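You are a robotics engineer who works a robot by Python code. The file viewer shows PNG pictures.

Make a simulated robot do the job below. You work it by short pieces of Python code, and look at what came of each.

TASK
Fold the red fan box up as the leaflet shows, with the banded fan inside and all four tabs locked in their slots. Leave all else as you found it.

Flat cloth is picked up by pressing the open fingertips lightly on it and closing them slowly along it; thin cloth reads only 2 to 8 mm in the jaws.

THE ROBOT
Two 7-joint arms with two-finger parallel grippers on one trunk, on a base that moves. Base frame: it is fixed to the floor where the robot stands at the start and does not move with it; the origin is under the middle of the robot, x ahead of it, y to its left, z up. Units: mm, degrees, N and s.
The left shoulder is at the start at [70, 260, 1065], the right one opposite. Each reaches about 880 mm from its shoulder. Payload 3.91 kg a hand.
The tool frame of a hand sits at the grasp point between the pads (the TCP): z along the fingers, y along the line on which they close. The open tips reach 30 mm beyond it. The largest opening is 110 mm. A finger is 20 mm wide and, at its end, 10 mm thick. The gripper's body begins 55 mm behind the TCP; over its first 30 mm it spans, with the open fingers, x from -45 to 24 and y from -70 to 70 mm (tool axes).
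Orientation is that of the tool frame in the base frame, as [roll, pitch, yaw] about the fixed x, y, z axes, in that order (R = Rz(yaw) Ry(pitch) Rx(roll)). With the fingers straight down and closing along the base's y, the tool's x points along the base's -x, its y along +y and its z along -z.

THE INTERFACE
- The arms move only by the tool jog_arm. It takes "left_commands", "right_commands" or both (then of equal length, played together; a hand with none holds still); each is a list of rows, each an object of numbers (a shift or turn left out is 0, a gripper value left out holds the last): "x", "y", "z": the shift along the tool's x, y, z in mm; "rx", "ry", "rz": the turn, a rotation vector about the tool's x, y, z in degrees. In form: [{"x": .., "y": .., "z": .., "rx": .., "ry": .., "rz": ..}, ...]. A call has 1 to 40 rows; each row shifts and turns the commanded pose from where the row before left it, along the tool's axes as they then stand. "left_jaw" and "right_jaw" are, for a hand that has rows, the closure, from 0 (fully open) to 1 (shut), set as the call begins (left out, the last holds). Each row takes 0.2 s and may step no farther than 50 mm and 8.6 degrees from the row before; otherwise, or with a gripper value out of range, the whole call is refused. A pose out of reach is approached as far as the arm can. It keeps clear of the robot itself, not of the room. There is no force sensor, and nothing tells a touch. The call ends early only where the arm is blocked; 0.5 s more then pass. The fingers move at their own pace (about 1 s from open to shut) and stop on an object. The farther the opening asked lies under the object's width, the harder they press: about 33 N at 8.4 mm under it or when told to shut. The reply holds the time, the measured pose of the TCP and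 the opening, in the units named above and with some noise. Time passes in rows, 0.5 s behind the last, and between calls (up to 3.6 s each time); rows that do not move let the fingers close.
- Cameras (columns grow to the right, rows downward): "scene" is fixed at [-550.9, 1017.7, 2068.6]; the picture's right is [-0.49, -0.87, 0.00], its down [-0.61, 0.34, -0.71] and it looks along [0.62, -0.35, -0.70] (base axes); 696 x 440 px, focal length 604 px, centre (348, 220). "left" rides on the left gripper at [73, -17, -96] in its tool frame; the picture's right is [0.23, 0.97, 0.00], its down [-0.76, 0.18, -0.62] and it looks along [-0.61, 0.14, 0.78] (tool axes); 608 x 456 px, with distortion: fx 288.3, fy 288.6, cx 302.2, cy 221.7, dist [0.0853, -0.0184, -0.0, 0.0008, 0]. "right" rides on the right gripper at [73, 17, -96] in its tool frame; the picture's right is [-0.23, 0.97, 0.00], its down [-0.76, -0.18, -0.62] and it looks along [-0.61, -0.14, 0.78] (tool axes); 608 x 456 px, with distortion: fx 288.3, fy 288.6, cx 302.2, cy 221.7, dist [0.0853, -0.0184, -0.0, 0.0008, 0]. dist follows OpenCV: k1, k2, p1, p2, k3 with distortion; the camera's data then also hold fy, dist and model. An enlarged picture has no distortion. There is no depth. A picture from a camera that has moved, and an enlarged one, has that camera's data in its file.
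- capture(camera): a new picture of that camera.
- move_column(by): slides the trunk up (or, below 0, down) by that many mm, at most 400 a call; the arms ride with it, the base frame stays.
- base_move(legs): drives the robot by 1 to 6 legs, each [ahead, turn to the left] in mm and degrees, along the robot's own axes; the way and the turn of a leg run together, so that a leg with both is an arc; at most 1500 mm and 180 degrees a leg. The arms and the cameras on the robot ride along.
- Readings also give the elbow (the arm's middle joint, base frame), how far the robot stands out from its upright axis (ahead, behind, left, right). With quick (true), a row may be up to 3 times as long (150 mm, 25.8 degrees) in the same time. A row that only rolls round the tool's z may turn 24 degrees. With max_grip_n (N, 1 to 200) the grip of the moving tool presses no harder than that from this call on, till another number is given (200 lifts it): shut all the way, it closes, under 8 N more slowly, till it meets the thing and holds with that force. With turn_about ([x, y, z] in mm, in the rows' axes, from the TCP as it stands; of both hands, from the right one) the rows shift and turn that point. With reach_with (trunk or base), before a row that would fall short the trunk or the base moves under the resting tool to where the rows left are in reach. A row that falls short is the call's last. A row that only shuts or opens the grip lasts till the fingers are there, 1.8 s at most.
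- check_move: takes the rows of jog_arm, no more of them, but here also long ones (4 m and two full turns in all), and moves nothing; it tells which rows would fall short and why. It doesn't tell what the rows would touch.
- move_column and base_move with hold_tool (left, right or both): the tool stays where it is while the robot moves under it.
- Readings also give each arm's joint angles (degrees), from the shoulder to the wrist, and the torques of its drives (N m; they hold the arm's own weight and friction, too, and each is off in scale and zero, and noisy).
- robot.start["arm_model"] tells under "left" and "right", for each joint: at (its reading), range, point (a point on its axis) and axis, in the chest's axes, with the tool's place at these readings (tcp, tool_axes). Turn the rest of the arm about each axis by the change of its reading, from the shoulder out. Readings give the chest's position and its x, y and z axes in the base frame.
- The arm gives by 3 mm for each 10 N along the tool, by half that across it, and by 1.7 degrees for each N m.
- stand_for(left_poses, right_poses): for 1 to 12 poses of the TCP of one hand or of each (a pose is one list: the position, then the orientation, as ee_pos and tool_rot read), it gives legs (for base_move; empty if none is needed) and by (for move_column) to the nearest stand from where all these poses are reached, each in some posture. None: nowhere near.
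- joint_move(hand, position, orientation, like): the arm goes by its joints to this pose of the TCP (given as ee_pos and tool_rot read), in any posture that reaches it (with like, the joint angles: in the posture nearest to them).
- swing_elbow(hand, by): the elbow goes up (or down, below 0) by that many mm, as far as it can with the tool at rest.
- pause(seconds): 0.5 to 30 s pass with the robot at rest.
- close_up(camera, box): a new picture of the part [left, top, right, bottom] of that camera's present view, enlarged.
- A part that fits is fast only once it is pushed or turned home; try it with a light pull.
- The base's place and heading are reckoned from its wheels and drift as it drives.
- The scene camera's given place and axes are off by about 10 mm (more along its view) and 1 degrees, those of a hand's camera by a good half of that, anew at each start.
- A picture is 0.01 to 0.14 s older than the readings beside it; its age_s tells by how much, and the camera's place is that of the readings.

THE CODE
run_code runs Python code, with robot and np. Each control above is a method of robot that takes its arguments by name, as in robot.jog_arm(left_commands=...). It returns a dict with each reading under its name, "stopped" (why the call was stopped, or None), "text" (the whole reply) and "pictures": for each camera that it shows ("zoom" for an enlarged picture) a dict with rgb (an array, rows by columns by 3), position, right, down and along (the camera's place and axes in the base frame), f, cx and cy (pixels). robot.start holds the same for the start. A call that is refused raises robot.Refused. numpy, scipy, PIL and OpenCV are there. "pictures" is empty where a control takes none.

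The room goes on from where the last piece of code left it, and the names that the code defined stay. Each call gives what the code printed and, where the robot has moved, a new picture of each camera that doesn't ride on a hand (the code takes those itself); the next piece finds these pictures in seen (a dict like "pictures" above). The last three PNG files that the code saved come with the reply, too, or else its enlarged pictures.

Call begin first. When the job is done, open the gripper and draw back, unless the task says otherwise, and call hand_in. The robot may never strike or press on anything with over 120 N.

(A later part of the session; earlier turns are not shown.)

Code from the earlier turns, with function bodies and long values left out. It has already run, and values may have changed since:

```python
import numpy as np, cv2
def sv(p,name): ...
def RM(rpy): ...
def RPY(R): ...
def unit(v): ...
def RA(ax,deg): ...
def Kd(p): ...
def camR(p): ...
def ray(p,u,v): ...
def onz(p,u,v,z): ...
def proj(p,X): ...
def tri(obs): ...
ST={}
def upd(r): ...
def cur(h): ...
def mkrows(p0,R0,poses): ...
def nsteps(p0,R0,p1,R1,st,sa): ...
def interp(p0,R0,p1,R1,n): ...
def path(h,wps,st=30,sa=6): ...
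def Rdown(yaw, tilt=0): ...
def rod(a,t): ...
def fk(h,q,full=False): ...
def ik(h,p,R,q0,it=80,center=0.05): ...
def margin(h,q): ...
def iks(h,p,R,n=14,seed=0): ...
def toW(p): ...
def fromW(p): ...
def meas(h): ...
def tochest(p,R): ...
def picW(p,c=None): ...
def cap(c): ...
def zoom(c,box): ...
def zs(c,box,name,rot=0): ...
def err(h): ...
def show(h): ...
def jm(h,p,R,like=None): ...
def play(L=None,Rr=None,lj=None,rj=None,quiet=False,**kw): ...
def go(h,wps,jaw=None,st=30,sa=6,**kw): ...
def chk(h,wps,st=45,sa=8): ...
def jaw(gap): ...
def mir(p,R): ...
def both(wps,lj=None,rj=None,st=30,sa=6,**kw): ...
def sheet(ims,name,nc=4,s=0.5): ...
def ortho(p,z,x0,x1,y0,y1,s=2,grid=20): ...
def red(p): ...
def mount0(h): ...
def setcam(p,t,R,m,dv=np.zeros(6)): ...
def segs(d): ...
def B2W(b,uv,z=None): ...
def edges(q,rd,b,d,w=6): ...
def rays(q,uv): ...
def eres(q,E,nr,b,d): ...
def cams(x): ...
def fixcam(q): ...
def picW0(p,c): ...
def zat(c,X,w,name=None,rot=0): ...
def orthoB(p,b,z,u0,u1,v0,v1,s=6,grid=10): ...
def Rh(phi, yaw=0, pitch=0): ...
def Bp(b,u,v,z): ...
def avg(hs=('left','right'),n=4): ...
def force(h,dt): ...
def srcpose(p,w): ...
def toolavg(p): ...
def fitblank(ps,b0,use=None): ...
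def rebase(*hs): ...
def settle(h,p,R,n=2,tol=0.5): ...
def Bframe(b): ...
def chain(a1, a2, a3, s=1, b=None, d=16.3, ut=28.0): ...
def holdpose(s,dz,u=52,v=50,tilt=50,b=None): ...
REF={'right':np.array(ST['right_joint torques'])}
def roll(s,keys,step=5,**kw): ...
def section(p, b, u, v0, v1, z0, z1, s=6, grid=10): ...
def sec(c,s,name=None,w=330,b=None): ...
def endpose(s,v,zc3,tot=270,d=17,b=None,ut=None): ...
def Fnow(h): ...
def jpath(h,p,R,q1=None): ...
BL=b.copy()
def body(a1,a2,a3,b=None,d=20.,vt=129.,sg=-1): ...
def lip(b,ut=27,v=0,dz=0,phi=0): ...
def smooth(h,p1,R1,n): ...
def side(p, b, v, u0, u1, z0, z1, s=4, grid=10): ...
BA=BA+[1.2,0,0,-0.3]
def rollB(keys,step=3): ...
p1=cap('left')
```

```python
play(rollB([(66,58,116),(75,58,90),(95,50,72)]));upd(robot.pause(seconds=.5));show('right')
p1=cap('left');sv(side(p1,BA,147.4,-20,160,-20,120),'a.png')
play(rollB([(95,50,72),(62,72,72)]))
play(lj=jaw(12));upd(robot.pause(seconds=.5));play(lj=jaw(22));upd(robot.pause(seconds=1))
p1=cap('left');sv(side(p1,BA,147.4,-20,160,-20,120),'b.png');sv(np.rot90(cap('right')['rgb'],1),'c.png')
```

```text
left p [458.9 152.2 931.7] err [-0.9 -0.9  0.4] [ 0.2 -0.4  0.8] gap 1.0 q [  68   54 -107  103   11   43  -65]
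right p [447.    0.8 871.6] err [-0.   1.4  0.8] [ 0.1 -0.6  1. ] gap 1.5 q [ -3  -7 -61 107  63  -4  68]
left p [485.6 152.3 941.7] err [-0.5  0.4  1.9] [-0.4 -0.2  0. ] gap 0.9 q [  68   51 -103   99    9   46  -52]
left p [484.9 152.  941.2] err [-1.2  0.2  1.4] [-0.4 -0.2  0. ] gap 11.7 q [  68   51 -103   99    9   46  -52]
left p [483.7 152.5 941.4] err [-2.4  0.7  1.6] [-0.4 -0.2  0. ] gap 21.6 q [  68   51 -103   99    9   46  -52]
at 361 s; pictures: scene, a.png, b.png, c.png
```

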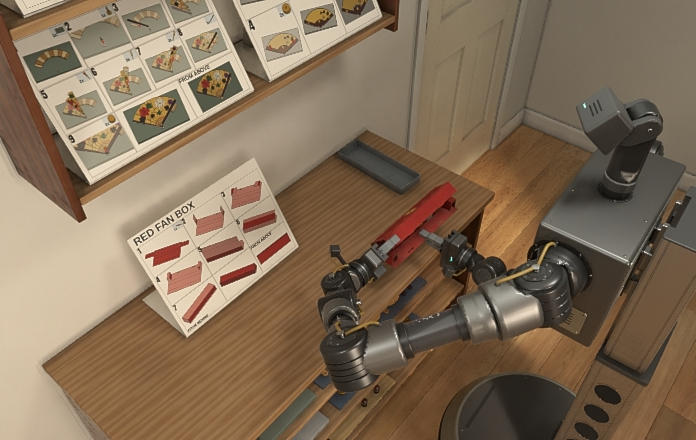

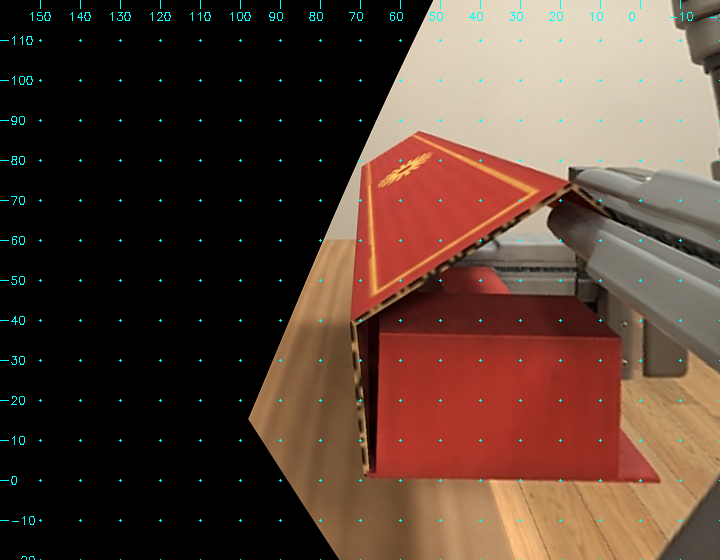

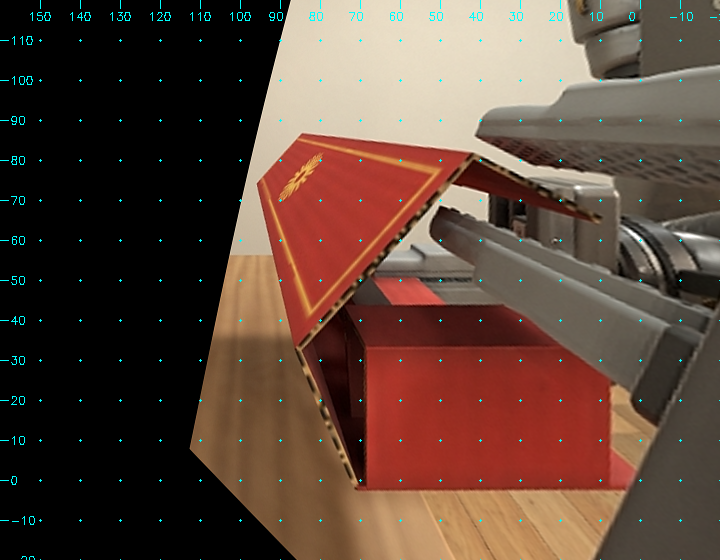

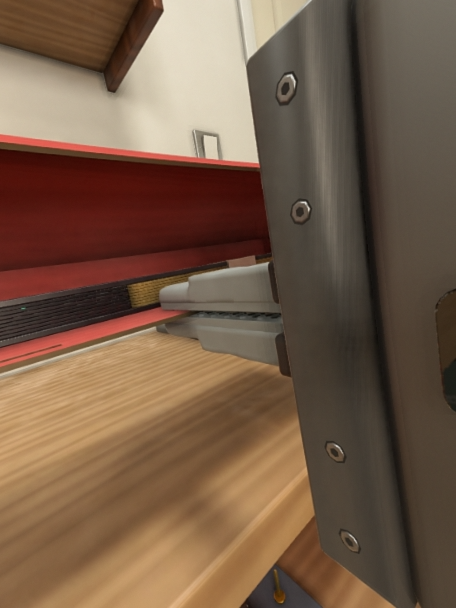

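```python
play(lj=1);upd(robot.pause(seconds=.7))
play(rollB([(62,72,72),(55,85,35),(30,121,8)]));upd(robot.pause(seconds=.5));show('right')
p1=cap('left');i0=side(p1,BA,147.4,-20,130,-20,110)
play(rollB([(30,121,8),(50,82,45),(52,77,124)]));upd(robot.pause(seconds=.5));show('right')
p1=cap('left');i1=side(p1,BA,147.4,-20,130,-20,110)
play(rollB([(52,77,124),(56,76,82)]))
play(lj=jaw(12));upd(robot.pause(seconds=.5));play(lj=jaw(22));upd(robot.pause(seconds=1))
p1=cap('left');sv(np.hstack([i0,i1]),'a.png');sv(side(p1,BA,147.4,-20,130,-20,110),'b.png');sv(np.rot90(cap('right')['rgb'],1),'c.png')
```

```text
left p [483.9 152.8 941.4] err [-2.2  0.9  1.6] [-0.4 -0.2 -0.1] gap 0.9 q [  68   51 -103   99    9   46  -52]
left p [486.6 150.  929.5] err [-1.7 -1.7  2.8] [-1.  -0.4 -0.2] gap 0.9 q [ 62  51 -95  97   3  48  -9]
right p [448.7  -1.5 870.7] err [ 1.7 -0.9 -0.1] [-0.6  0.8  0.1] gap 1.5 q [ -3  -8 -60 107  64  -5  67]
left p [505.2 150.9 929.2] err [-2.5  0.  -0.5] [ 0.2 -0.2  0.2] gap 0.9 q [  72   48 -110   93   17   48  -94]
right p [448.3  -1.2 870.1] err [ 1.3 -0.6 -0.7] [-0.1 -0.2  0.3] gap 1.4 q [ -3  -8 -61 107  63  -4  67]
left p [491.  150.9 937.7] err [-1.4 -0.6  0.7] [-0.1  0.2  0.2] gap 0.9 q [  69   50 -104   97   11   46  -58]
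left p [490.6 151.  937.3] err [-1.8 -0.6  0.3] [-0.1  0.2  0.2] gap 11.7 q [  69   50 -104   97   11   46  -59]
left p [490.8 151.2 935.7] err [-1.6 -0.4 -1.3] [-0.1  0.2  0.3] gap 21.8 q [  69   50 -104   97   11   46  -59]
at 383 s; pictures: scene, a.png, b.png, c.png
```

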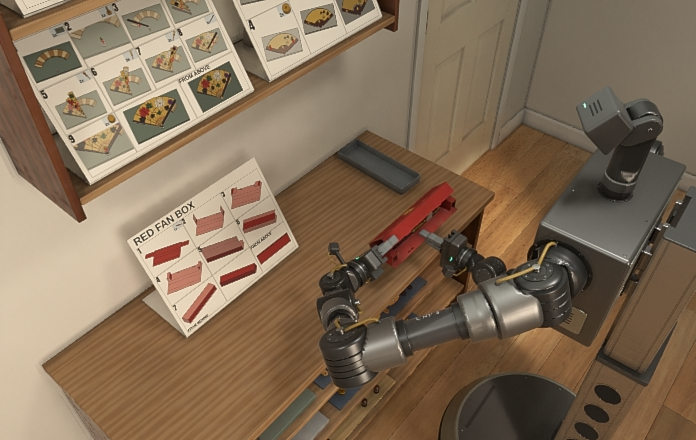

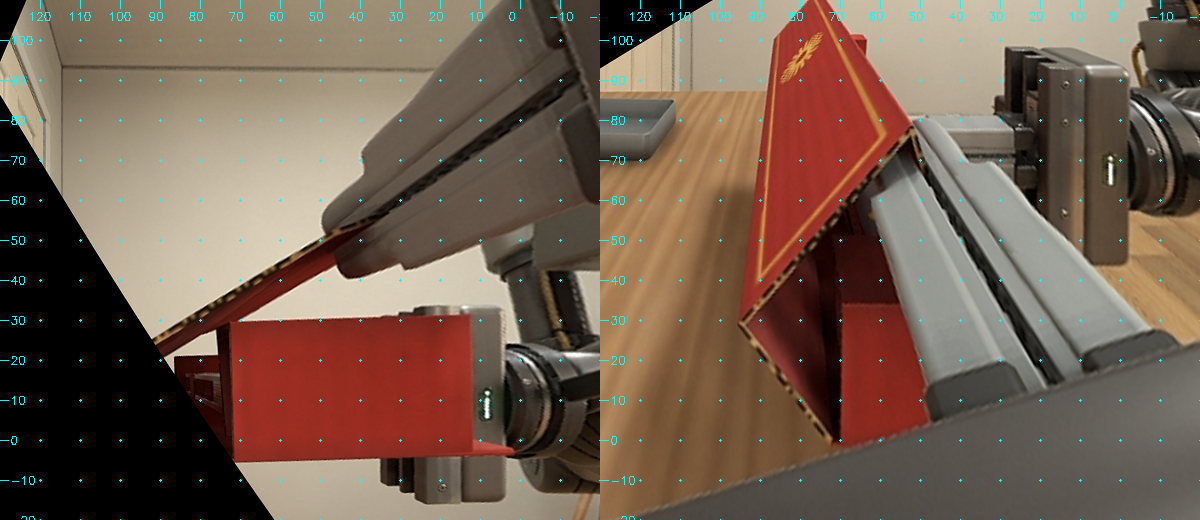

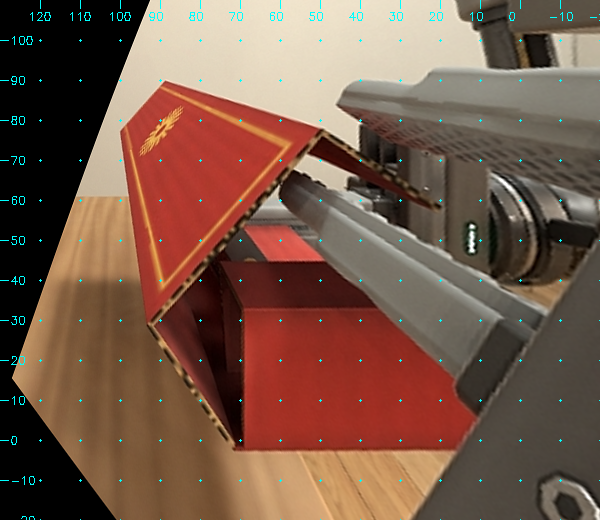

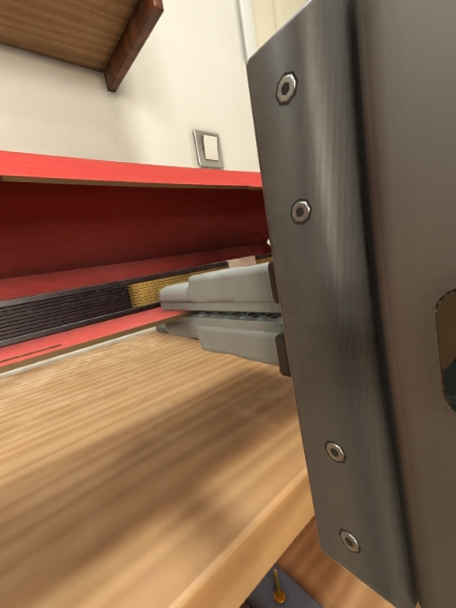

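```python
p,R=cur('left');go('left',[(p-R[:,2]*70,R)],st=8)
play(Rr=smooth('right',*lip(BL+[0,0,0,8],26,dz=0.3),20));settle('right',*lip(BL+[0,0,0,4],26,dz=0.3))
REF['right']=np.array(ST['right_joint torques'])
for dz in (2,1,0,-1):
    go('right',[lip(BL+[0,0,0,dz],26,dz=0.3)],quiet=True);F=Fnow('right');print(dz,meas('right')[0].round(1),F.round(1))
    if F[2]>2:break
play(lj=0);p,R=cur('left');go('left',[(p+[0,0,-60],R)]);upd(robot.pause(seconds=.5))
p1=cap('left');sv(p1,'a.png');sv(side(p1,BL,147.4,-20,130,-20,110),'b.png');sv(np.rot90(cap('right')['rgb'],1),'c.png')
```

```text
left p [493.6 222.3 938.1] err [-2.   0.8  1.1] [-0.1  0.2  0.3] gap 21.8 q [  68   56 -104   93   11   57  -58]
right p [418.6  -0.8 767.7] err [-0.4 -0.2 -1.1] [-0.2 -0.1  0.5] gap 1.4 q [ -7  -6 -59  89  61   8  85]
right settled [-1.9  0.9 -0.1]
2 [420.5   0.1 762.9] [0.4 0.1 0.4]
1 [420.9   0.6 761.7] [-3.  -1.7  1.3]
0 [419.5  -0.3 761. ] [-2.8 -2.   2.4]
left p [492.5 220.4 937.6] err [-3.1 -1.1  0.6] [-0.1  0.2  0.3] gap 109.8 q [  68   56 -104   93   11   56  -58]
left p [491.8 223.4 877.3] err [-3.8  1.9  0.3] [-0.4  0.1  0.2] gap 109.8 q [  62   52 -104   84   13   60  -62]
at 395 s; pictures: scene, a.png, b.png, c.png
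```

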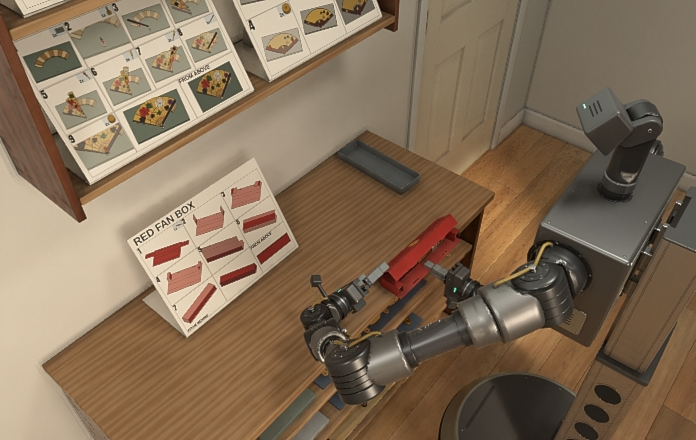

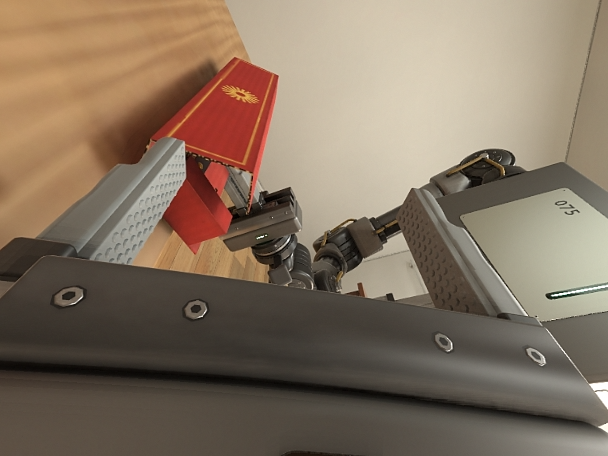

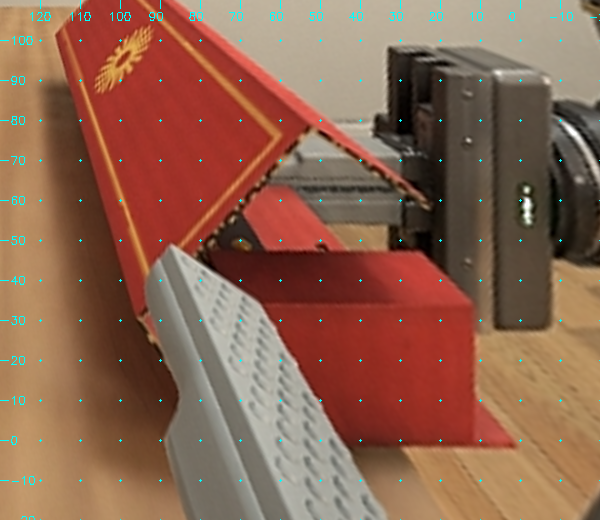

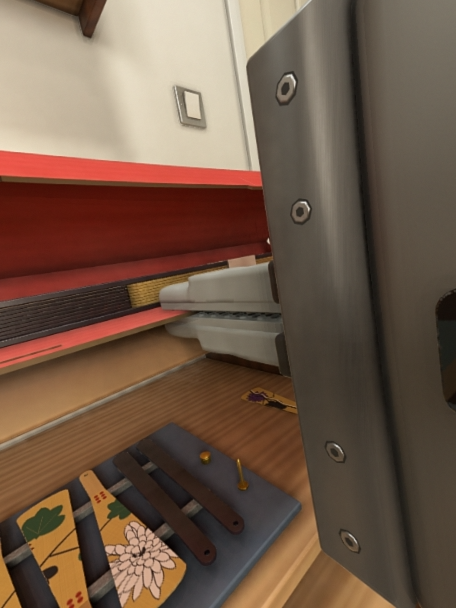

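```python
Rs=Rdown(90+BL[2])
wps=[([490,230,940],None),([480,130,950],Rdown(100,-45)),(Bp(BL,48,32,940),Rs)]
chk('left',wps+[(Bp(BL,48,32,795),Rs),(Bp(BL,25,32,800),Rs)])
go('left',wps);settle('left',Bp(BL,48,32,930),Rs);upd(robot.pause(seconds=.5))
p1=cap('left');sv(p1,'a.png')
sv(np.vstack([orthoB(p1,BL,z,-20,120,-170,170,s=3,grid=10) for z in(761.5,790.5)]),'b.png')
```

```text
22 every row is in reach
left p [469.6  29.7 940.7] err [-2.8  0.6  0.7] [-0.2  0.   0.3] gap 109.8 q [ 117   -2 -124  103  -50   19  -80]
left settled [-0.3 -1.   1. ]
at 401 s; pictures: scene, a.png, b.png
```

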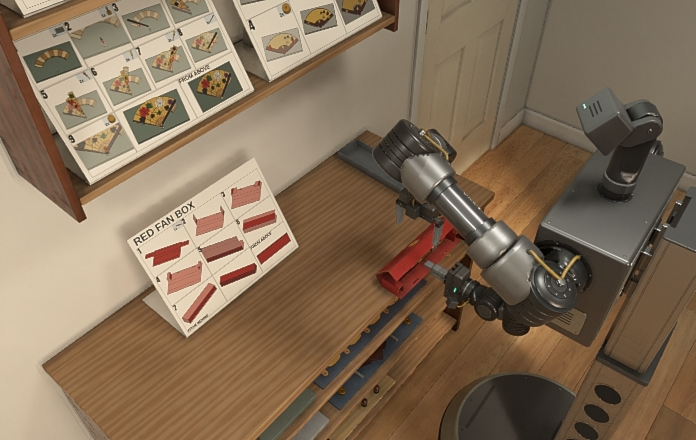

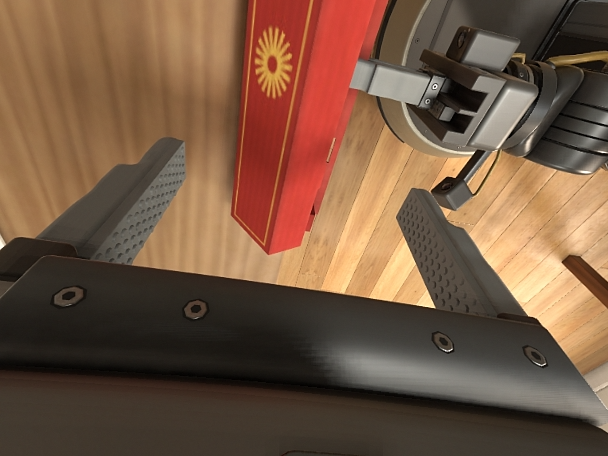

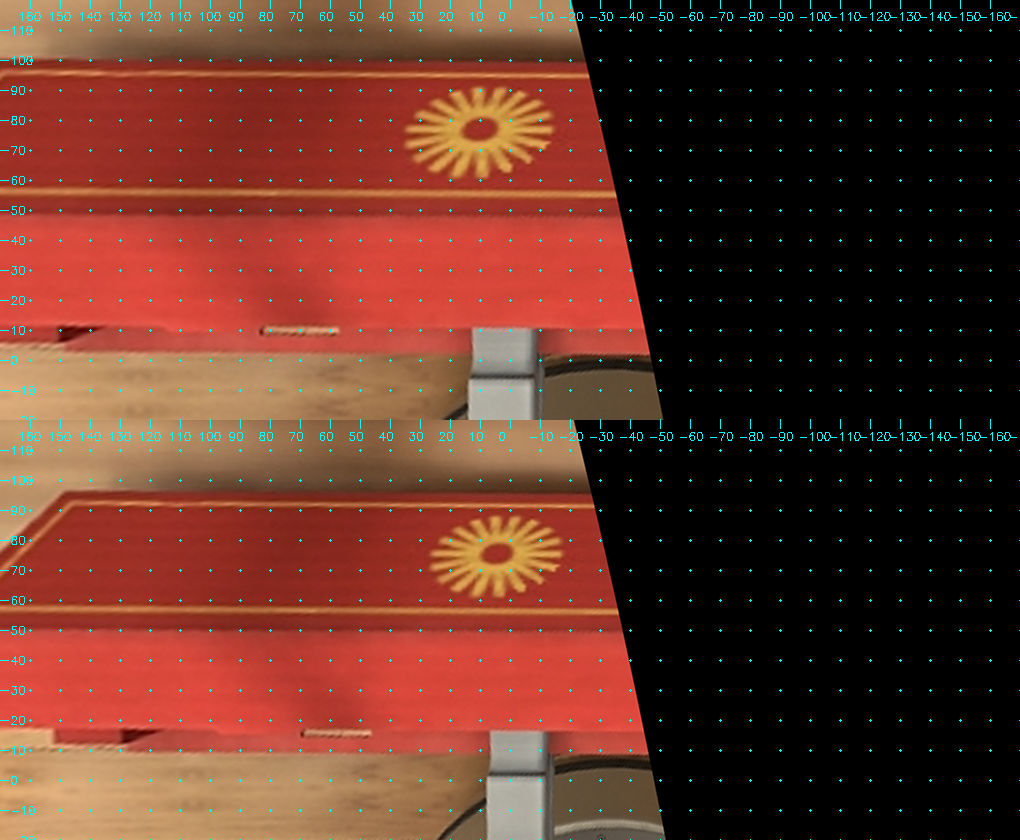

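```python
BL=BL+[2.2,0.8,0,0]
def strad(ub,gap,zt,v=32): return Bp(BL,ub-gap/2,v,760.5+zt+30),Rs
go('left',[strad(100,100,60)],jaw=jaw(100),st=20);go('left',[strad(100,100,12)],st=8);settle('left',*strad(99,100,6))
for h in('left','right'):REF[h]=np.array(ST[h+'_joint torques'])
ims=[]
for ub,zt in((92,7),(85,10),(79,11.5),(75,12)):
    go('left',[strad(ub,100,zt)],st=2,quiet=True);upd(robot.pause(seconds=.5));print(ub,err('left')[0].round(1),Fnow('left').round(1),err('right')[0].round(1),Fnow('right').round(1))
    ims.append(np.rot90(cap('right')['rgb'],1)[130:430])
sheet(ims,'a.png',nc=2,s=1);sv(cap('left'),'b.png');zs('scene',[360,200,480,310],'c.png')
```

```text
left p [473.7  32.5 850.1] err [-2.8  2.7 -0.4] [ 0.1  0.2 -0.1] gap 100.1 q [ 105   -4 -128   98  -50   10  -84]
left p [474.1  30.7 802.6] err [-2.5  1.   0.1] [ 0.   0.2 -0.1] gap 100.1 q [  97   -3 -127   93  -53    6  -88]
left settled [-0.9  1.2 -1.1]
92 [ 1.2 -1.2  0.2] [ 0.1 -0.5 -1.2] [0.6 0.1 0.2] [-1.  -0.3  0.1]
85 [1.7 0.7 0.1] [2.  0.  0.5] [0.1 0.2 0.2] [-2.   0.5 -0.1]
79 [ 1.1 -0.5 -0.7] [ 2.3 -0.9  0.1] [-0.1  0.2  0.2] [-2.1  0.8 -0.5]
75 [ 1.  -1.4  0.1] [2.8 0.1 0.2] [-0.1  0.1  0.2] [-2.9 -0.4 -0.4]
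at 412 s; pictures: scene, a.png, b.png, c.png
```

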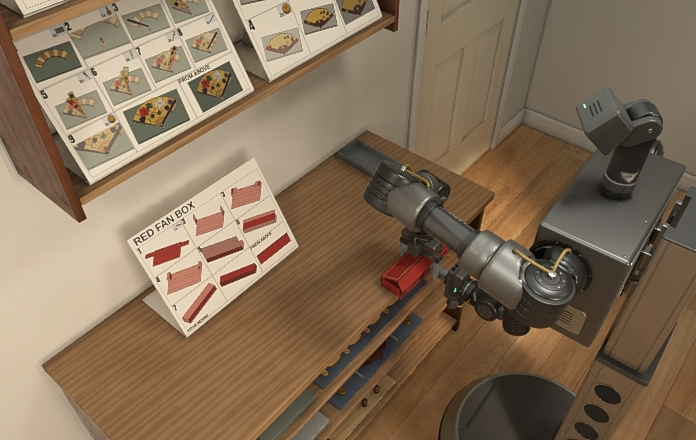

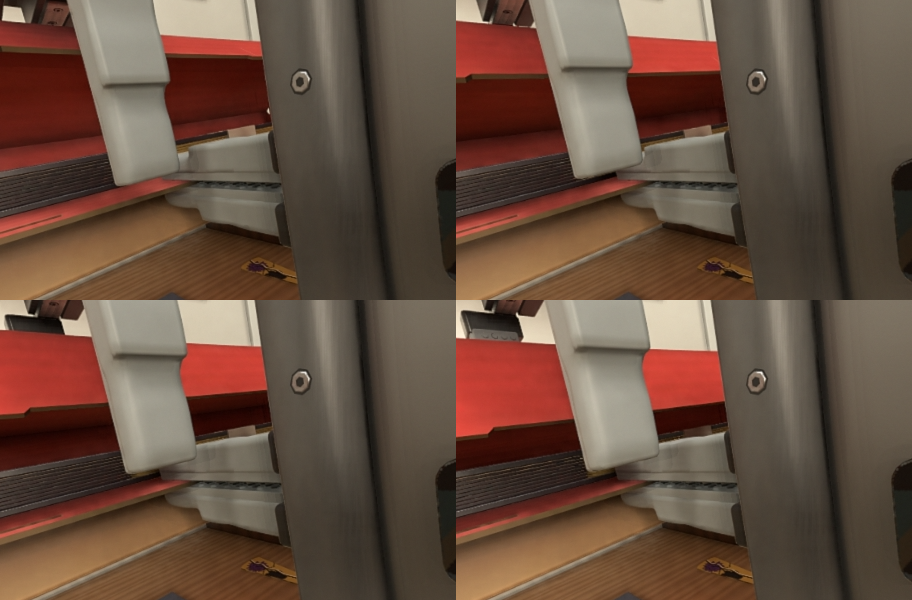

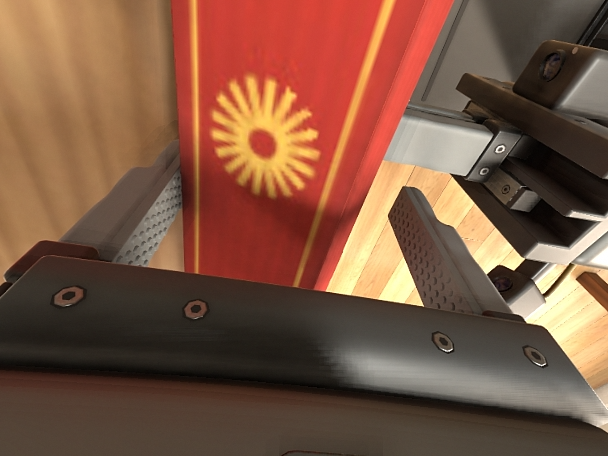

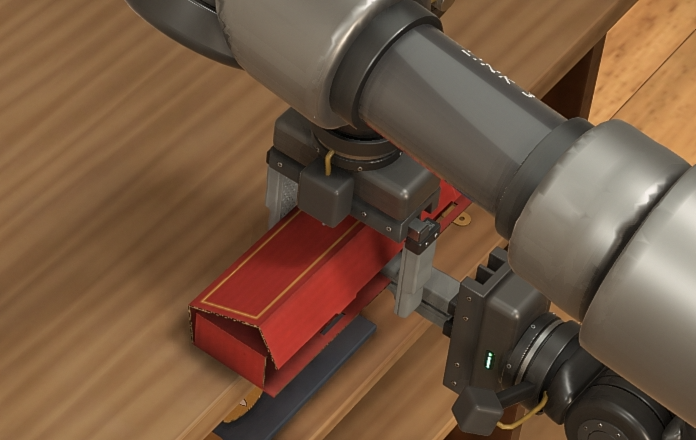

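```python
go('left',[strad(72.5,100,11)],st=2,quiet=True)
ims=[]
for g in (94,88,82,77,73,69):
    go('left',[strad(72.5,g,11)],st=3,quiet=True);play(lj=jaw(g),quiet=True);upd(robot.pause(seconds=.5))
    print(g,ST['left_finger_gap'],err('left')[0].round(1),Fnow('left').round(1),err('right')[0].round(1),Fnow('right').round(1))
    ims.append(np.rot90(cap('right')['rgb'],1)[130:430])
sheet(ims,'a.png',nc=3,s=1);sv(cap('left'),'b.png');zs('scene',[370,240,450,305],'c.png')
```

```text
94 94.7 [ 1.6 -0.5  0.6] [ 2.3 -0.5 -0.3] [0.  0.1 0.2] [-2.5 -0.3 -0.2]
88 87.8 [2.4 0.5 0.6] [ 2.6 -1.1  0.2] [0.  0.4 0.2] [-2.4  1.6 -0.2]
82 82.3 [ 2.4 -1.5  0. ] [ 2.4 -0.8  0.1] [0.1 0.1 0.2] [-2.2  0.1 -0.1]
77 77.4 [1.9 0.5 0.6] [ 2.2 -0.8  0.1] [0.  0.4 0.2] [-2.4  1.5 -0.3]
73 72.9 [3.  0.  0.8] [ 2.3 -1.  -0.3] [0.1 0.2 0.2] [-2.4  0.8 -0. ]
69 69.7 [ 2.  -0.5  0.7] [ 1.8 -0.8 -0.2] [0.2 0.2 0.2] [-2.1  0.4 -0.3]
at 423 s; pictures: scene, a.png, b.png, c.png
```

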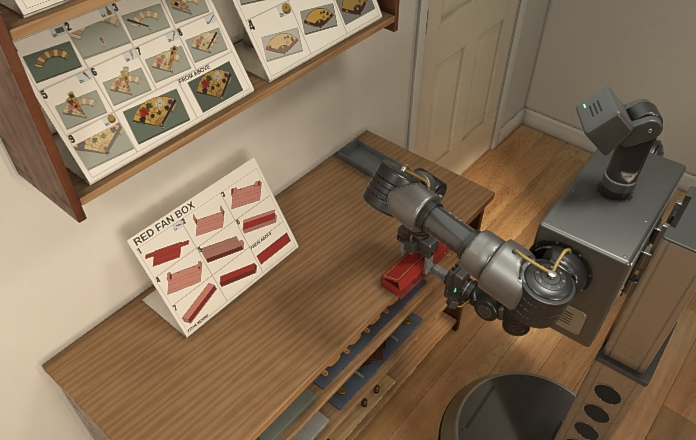

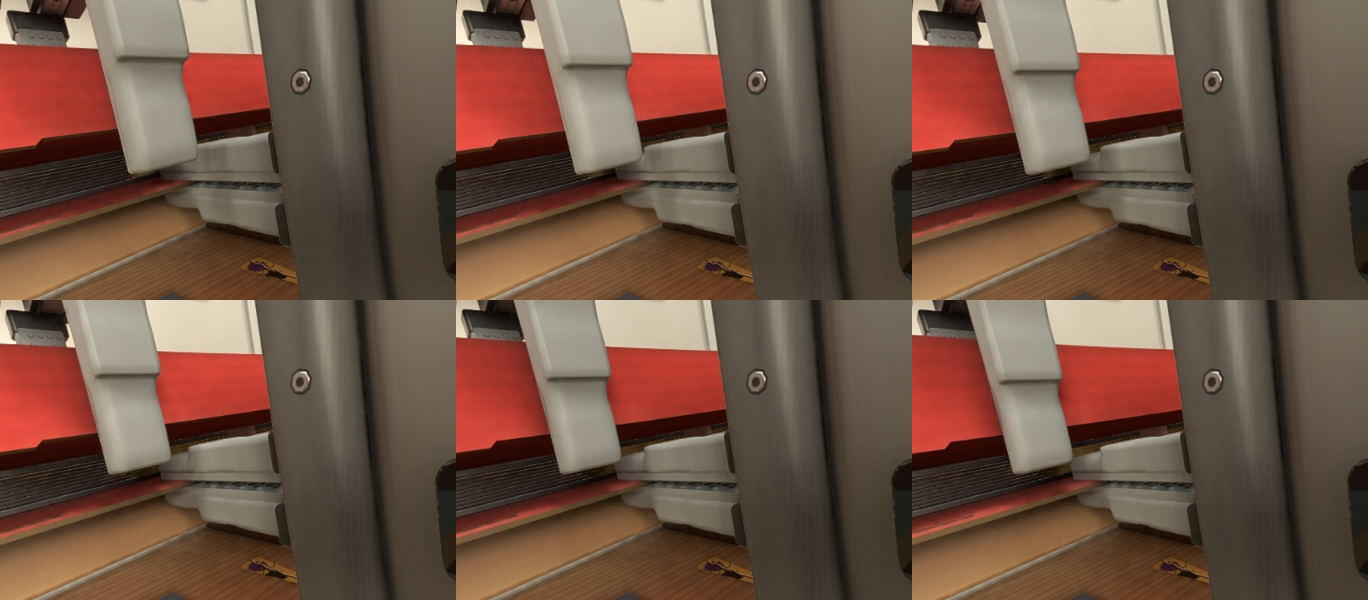

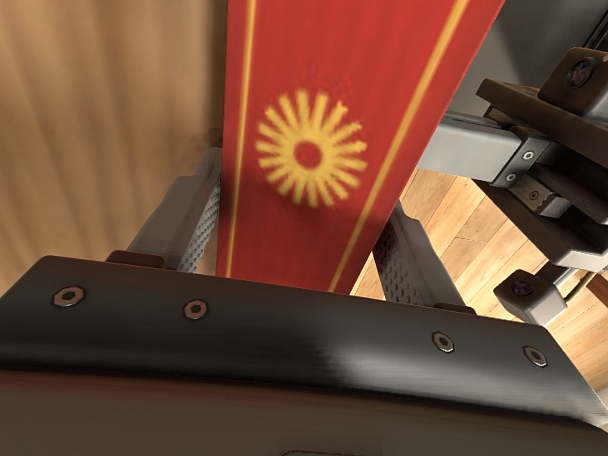

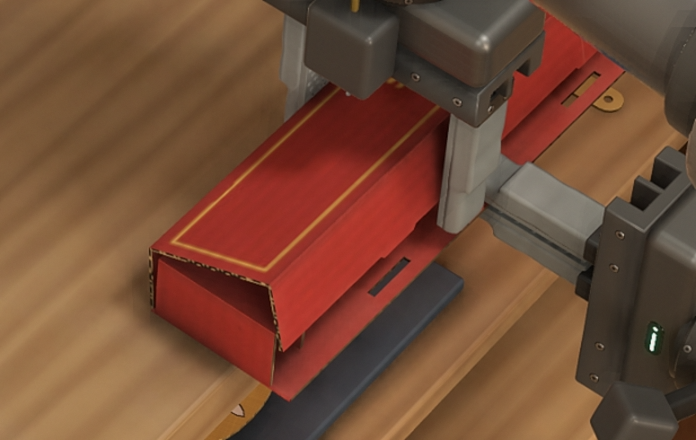

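```python
go('left',[strad(72,66,11)],st=3,quiet=True);play(lj=jaw(66),quiet=True);upd(robot.pause(seconds=.5))
print(ST['left_finger_gap'],err('left')[0].round(1),Fnow('left').round(1),Fnow('right').round(1))
play(rj=jaw(7));upd(robot.pause(seconds=.7))
i0=np.rot90(cap('right')['rgb'],1)[130:430]
p,R=cur('right');go('right',[(p-R[:,2]*50,R)],st=5);upd(robot.pause(seconds=.5));show('left');print(Fnow('left').round(1))
sheet([i0,np.rot90(cap('right')['rgb'],1)[130:430]],'a.png',nc=2,s=1);zs('scene',[370,240,450,305],'c.png')
```

```text
66.3 [ 0.9 -0.5  0.8] [-0.7 -0.8 -0.4] [-0.7  0.1 -0.1]
right p [419.6  -0.5 761. ] err [0.6 0.1 0.2] [ 0.2  0.1 -0.1] gap 6.5 q [ -7  -6 -59  87  62   8  87]
right p [369.8   0.8 760.5] err [ 0.7 -0.9 -0.3] [ 0.2  0.2 -0. ] gap 6.5 q [-13  -5 -62  90  64  13  85]
left p [466.7  29.8 802.3] err [ 1.1 -0.4  0.8] [ 0.1  0.2 -0.2] gap 66.3 q [  97   -3 -126   94  -53    4  -87]
[ 0.1 -0.2  0.1]
at 429 s; pictures: scene, a.png, c.png
```

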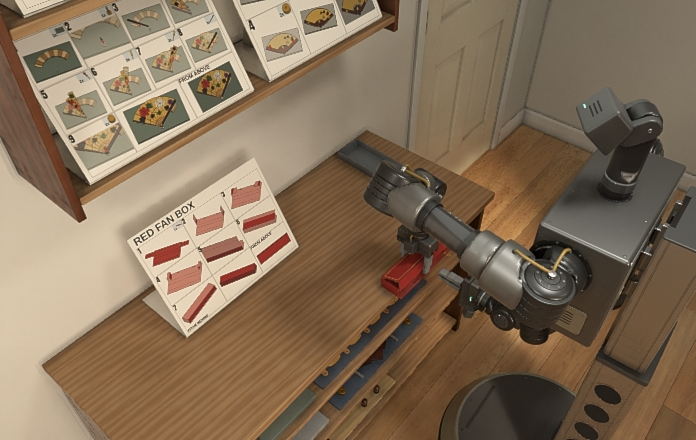

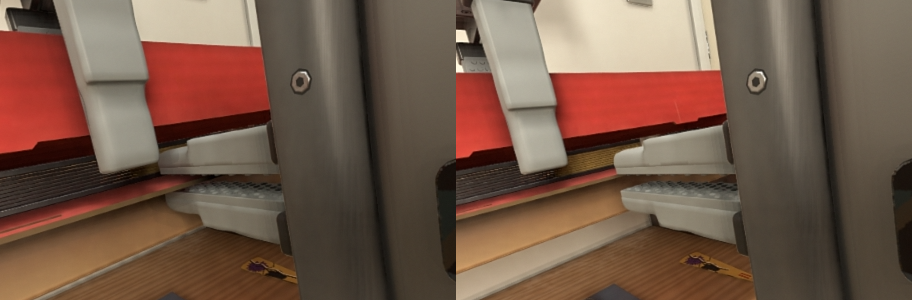

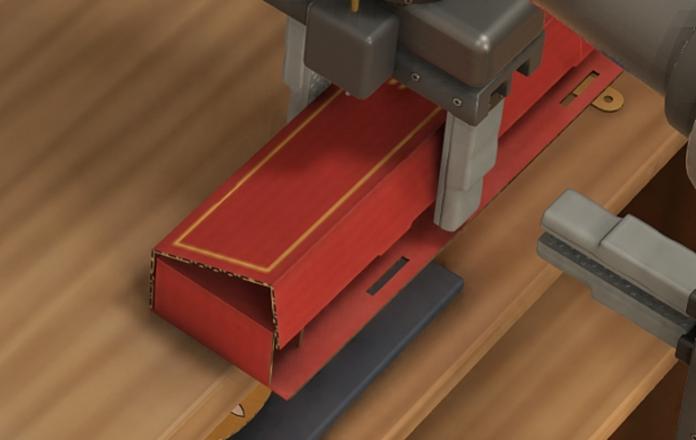

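```python
VP=-30
def vp(g,zl,ut=23): return lip(BL,ut,v=VP,dz=zl+g/2)
go('right',[vp(68,-6,-22)],jaw=jaw(68),st=10);upd(robot.pause(seconds=.5));settle('right',*vp(68,-6,-10))
sv(np.rot90(cap('right')['rgb'],1),'b.png')
go('right',[vp(68,-6,18)],st=6);settle('right',*vp(68,-5,22))
sv(np.rot90(cap('right')['rgb'],1),'a.png');zs('scene',[370,225,470,305],'c.png')
```

```text
right p [372.9 -29.2 790.6] err [ 1.  -1.7  2.1] [ 0.3  0.1 -0. ] gap 68.3 q [-13  -1 -63 101  65   8  80]
right settled [-1.9 -1.  -0.1]
right p [412. -29. 788.] err [ 0.2  0.4 -0.5] [ 0.1 -0.4 -0.3] gap 68.7 q [ -9  -2 -60  98  62   6  82]
right settled [-2.6  0.2 -0.8]
at 434 s; pictures: scene, b.png, a.png, c.png
```

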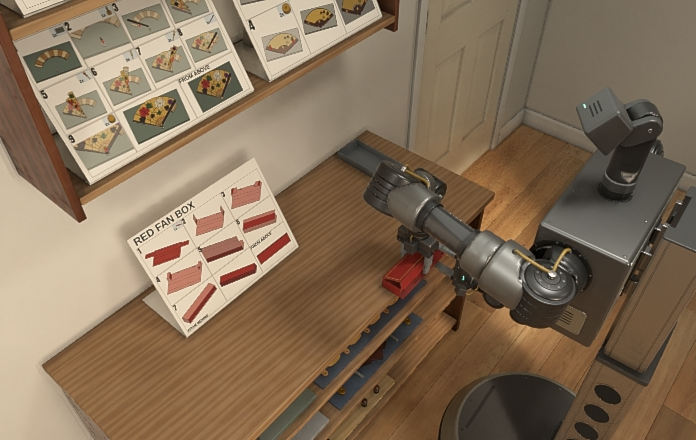

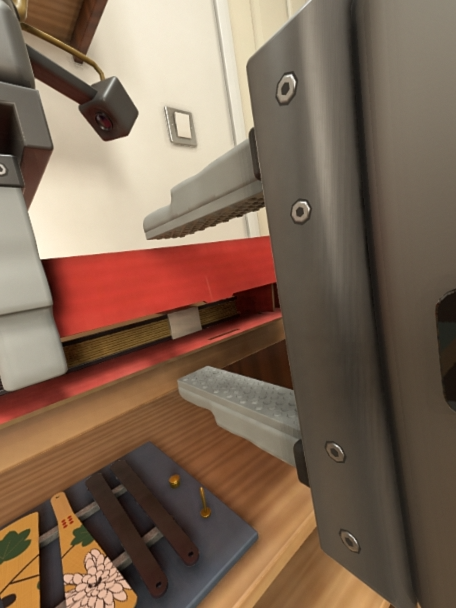

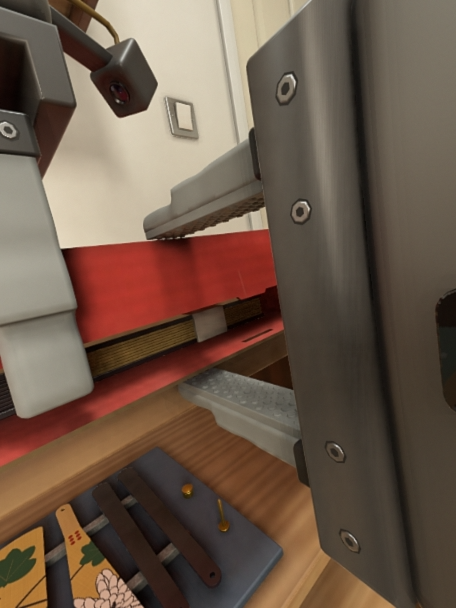

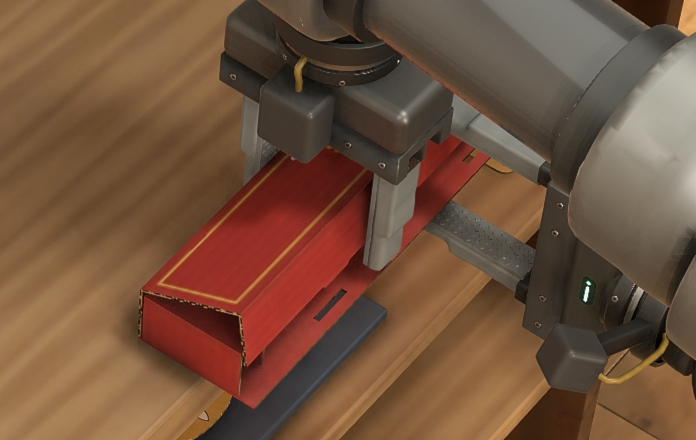

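```python
ims=[];REF['right']=np.array(ST['right_joint torques'])
for g in (62,57,52,48,44):
    go('right',[vp(g+2,-3,22)],st=3,quiet=True);play(rj=jaw(g),quiet=True,max_grip_n=12);upd(robot.pause(seconds=.5))
    print(g,ST['right_finger_gap'],ST['left_finger_gap'],err('right')[0].round(1),Fnow('right').round(1),Fnow('left').round(1))
    ims.append(np.rot90(zat('right',Bp(BL,8,-60,770),150)['rgb'],1))
sheet(ims,'a.png',nc=5,s=0.6);zs('scene',[370,240,450,305],'c.png')
```

```text
62 62.2 66.3 [0.  0.9 1.1] [-1.9  0.4  3.7] [ 1.9 -0.6 -0.9]
57 57.1 66.2 [0.4 0.4 1.2] [-1.7  0.2  1.8] [ 1.3 -0.5 -0.4]
52 56.8 66.0 [0.  0.4 1.8] [-2.5  0.1  0.8] [ 1.1 -0.7 -0.9]
48 48.1 65.9 [0.7 1.  0.2] [-1.4  0.1  2. ] [ 1.4 -0.6 -0.5]
44 48.7 66.2 [-0.2  1.2  1.5] [-1.   0.3  0. ] [ 0.6 -0.6 -1. ]
at 443 s; pictures: scene, a.png, c.png
```

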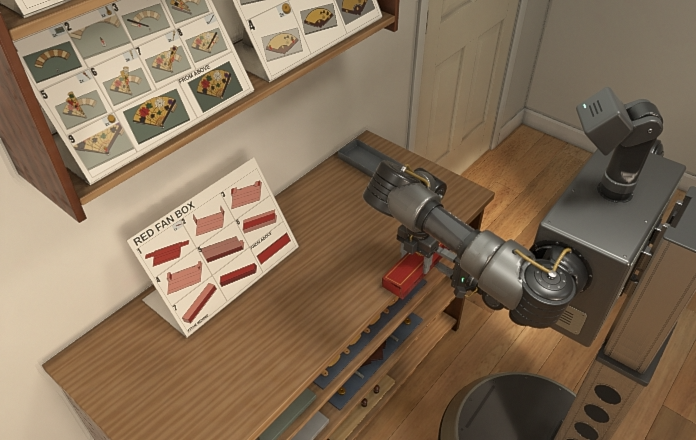

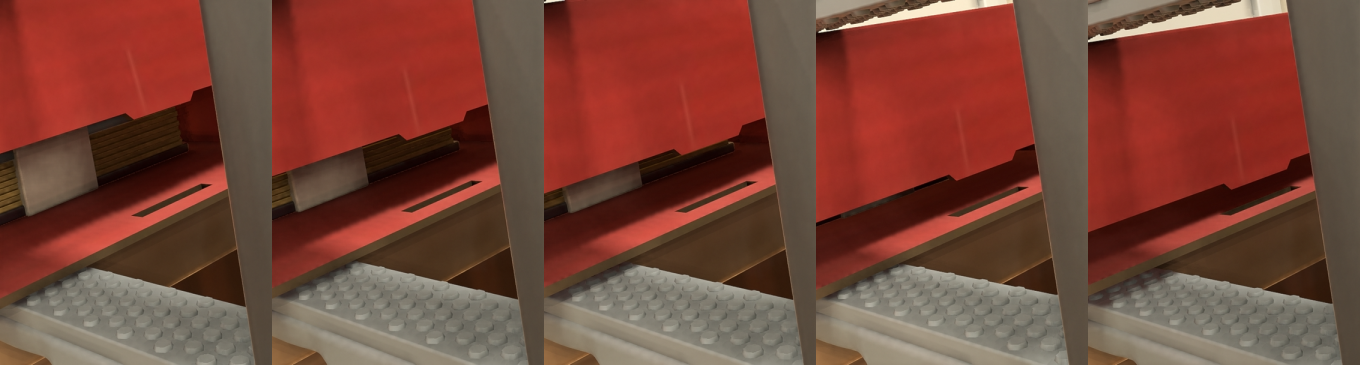

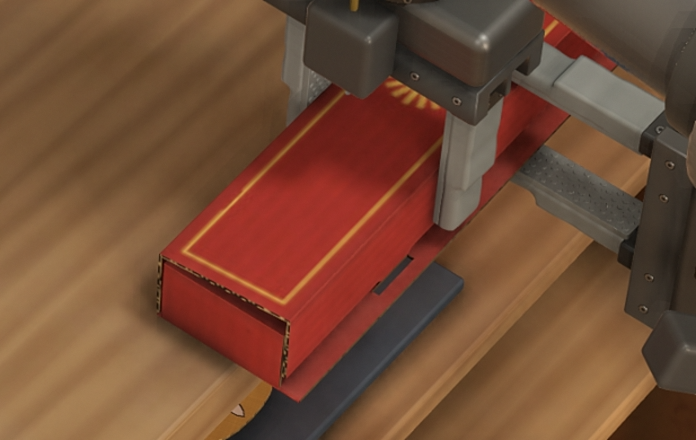

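```python
go('right',[lip(BL,22,v=VP,dz=17)],st=2);upd(robot.pause(seconds=.5))
i0=np.rot90(zat('right',Bp(BL,8,-66,765),100)['rgb'],1)
play(rj=1,max_grip_n=12);upd(robot.pause(seconds=1))
print(ST['right_finger_gap'],ST['left_finger_gap'],err('right')[0].round(1),Fnow('right').round(1),Fnow('left').round(1))
sheet([i0,np.rot90(zat('right',Bp(BL,8,-66,765),100)['rgb'],1)],'a.png',nc=2,s=1);zs('scene',[370,240,450,305],'c.png')
```

```text
right p [415.7 -29.  780.4] err [-0.1  0.5  2.9] [ 0.2 -0.1  0.2] gap 46.1 q [ -8  -2 -59  96  61   6  83]
right p [416.8 -28.3 780.1] err [0.9 1.3 2.6] [-0.1 -0.3  0.1] gap 41.4 q [ -8  -2 -60  96  62   5  84]
41.1 66.1 [0.9 1.3 2.6] [-1.6  0.9  8.1] [ 0.7 -0.7  0.1]
at 447 s; pictures: scene, a.png, c.png
```

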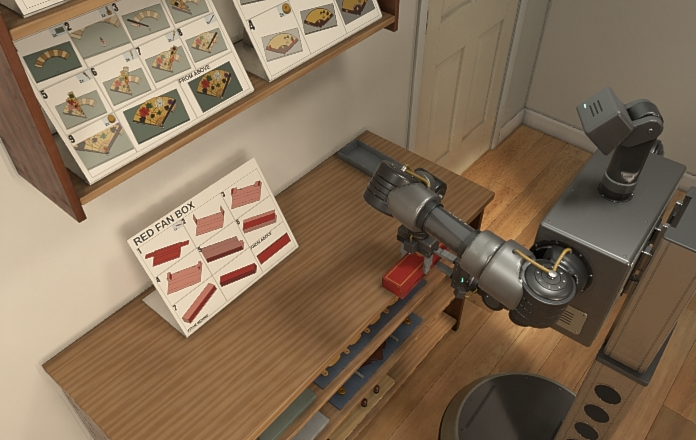

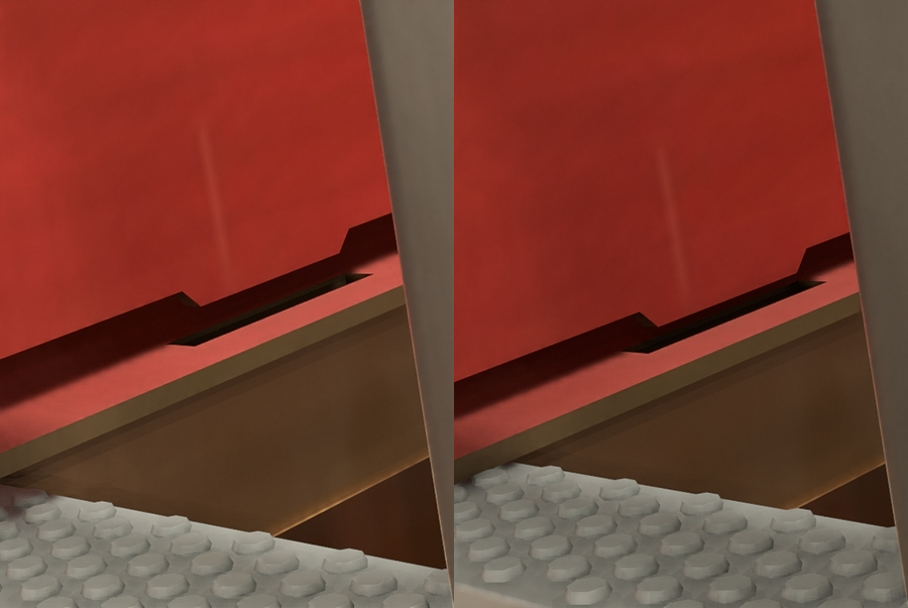

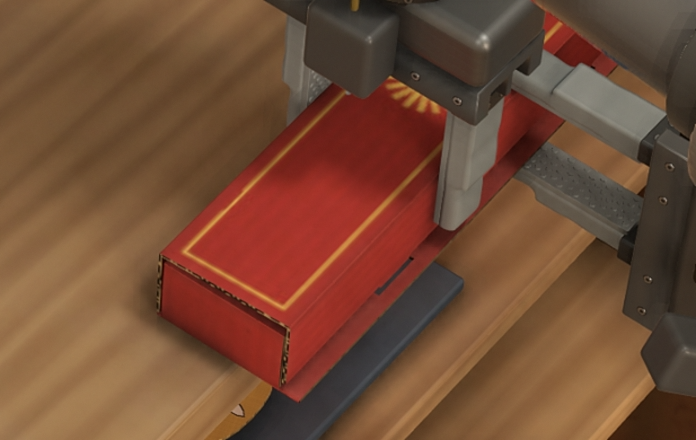

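```python
z=zat('right',Bp(BL,8,-55,780),260);sv(np.rot90(z['rgb'],1),'a.png')
z2=zat('right',Bp(BL,8,-60,765),130)
sv(np.vstack([section(z2,BL,7.2,-95,-35,-8,15,s=14,grid=5),orthoB(z2,BL,761.5,-8,25,-95,-35,s=14,grid=5)]),'b.png')
zs('scene',[380,262,425,302],'c.png')
```

```text
at 447 s; pictures: a.png, b.png, c.png
```

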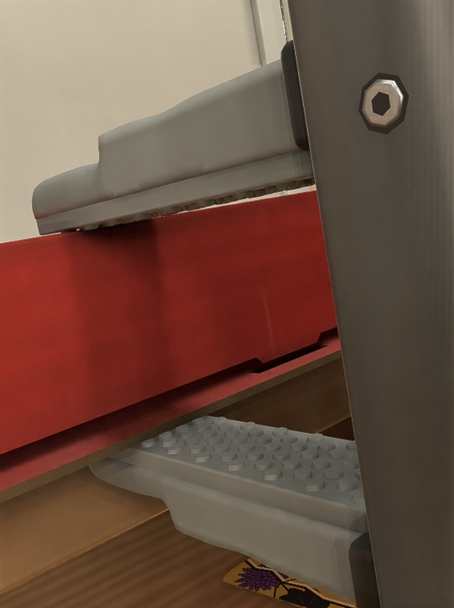

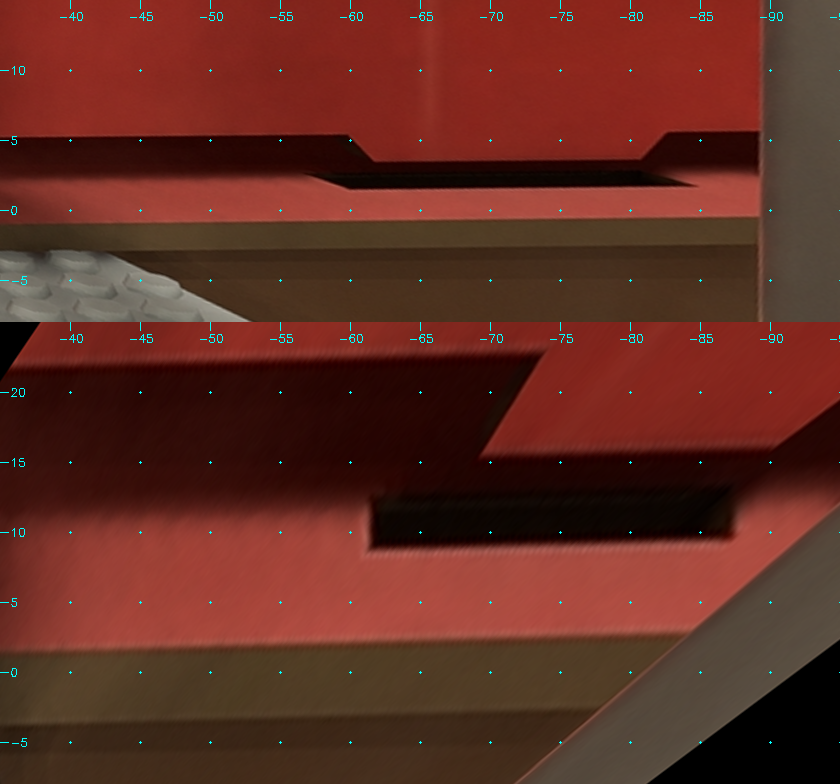

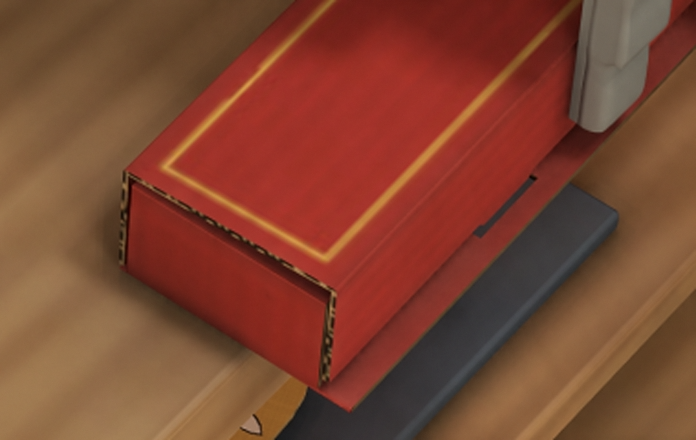

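```python
def wrench(h):
    q=ST[h+'_joint angles'];pp,RR,pts,axs=fk(h,q,True)
    J=np.c_[np.cross(axs,pp+RR[:,2]*15-pts)/1000,axs]
    return -np.linalg.lstsq(J,np.array(ST[h+'_joint torques'])-REF[h],rcond=None)[0]
def tabimg():
    z2=zat('right',Bp(BL,8,-66,765),110);return section(z2,BL,7.2,-92,-50,-5,10,s=14,grid=5)
show('left');print(wrench('left'),wrench('right'))
ims=[tabimg()]
for zt in (9.5,8):
    go('left',[strad(72,66,zt)],quiet=True);upd(robot.pause(seconds=.7));show('left')
    print(zt,ST['right_finger_gap'],wrench('left').round(2),wrench('right').round(2));ims.append(tabimg())
sv(np.vstack(ims),'a.png')
```

```text
left p [466.7  28.9 803.9] err [ 1.1 -1.4  2.4] [ 0.   0.1 -0.1] gap 66.1 q [  97   -3 -126   94  -53    4  -86]
[ 1.47 -1.95 -0.02  0.6   0.14 -0.05] [-1.82  0.49  8.8  -0.2   0.02  0.23]
left p [466.5  28.8 803.5] err [ 0.9 -1.4  3.5] [-0.  -0.1 -0.1] gap 66.1 q [  97   -3 -126   94  -53    4  -86]
9.5 40.8 [ 2.29 -3.34  1.58  1.18  0.17 -0.05] [-2.6   1.25  7.94  0.03 -0.18 -0.28]
left p [466.6  28.8 803. ] err [ 1.  -1.5  4.5] [ 0.1 -0.2 -0.2] gap 66.1 q [  97   -3 -126   94  -53    4  -86]
8 40.1 [ 2.13 -2.9   4.64  1.23  0.19 -0.08] [-0.15  0.64  7.36 -0.01 -0.23  0.07]
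at 449 s; pictures: scene, a.png
```

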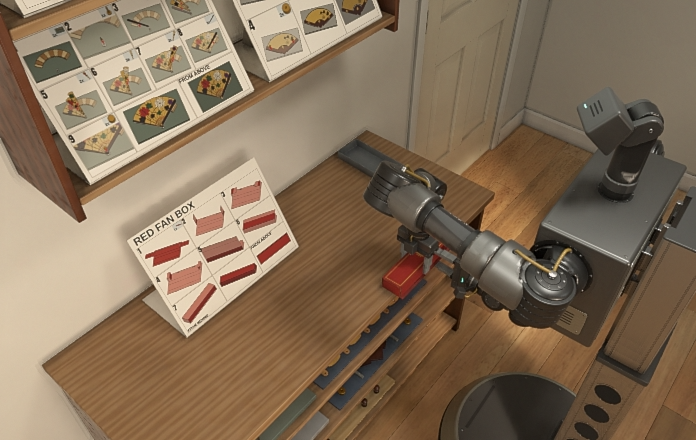

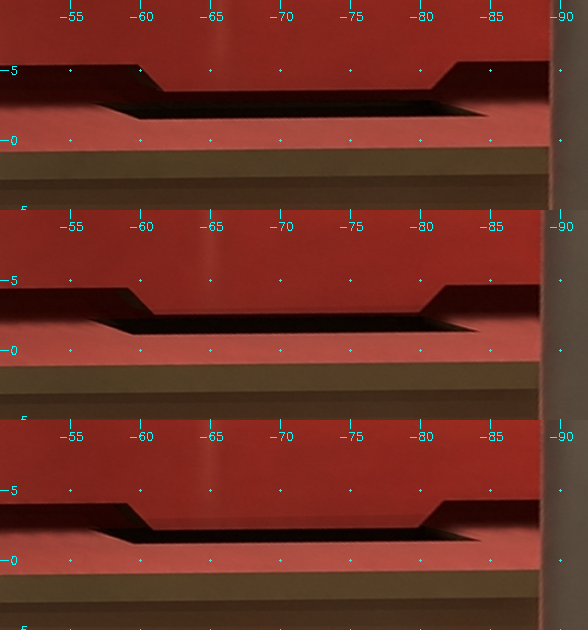

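```python
ims=[]
go('right',[lip(BL,22,v=VP,dz=17.5)],quiet=True)
for n in (18,24):
    play(rj=1,max_grip_n=n,quiet=True);upd(robot.pause(seconds=1))
    print(n,ST['right_finger_gap'],ST['left_finger_gap'],wrench('left').round(2),wrench('right').round(2));ims.append(tabimg())
    if ST['right_finger_gap']<38.3:break
sv(np.vstack(ims),'a.png');zs('scene',[380,262,425,302],'c.png')
```

```text
18 38.4 66.4 [ 1.28 -1.59  0.86  0.65  0.11 -0.  ] [-1.23  0.81  3.26  0.21 -0.36 -0.15]
24 38.0 66.4 [ 1.26 -1.47  1.09  0.58  0.15  0.02] [-0.99  0.82 -0.18  0.18 -0.28 -0.13]
at 453 s; pictures: scene, a.png, c.png
```

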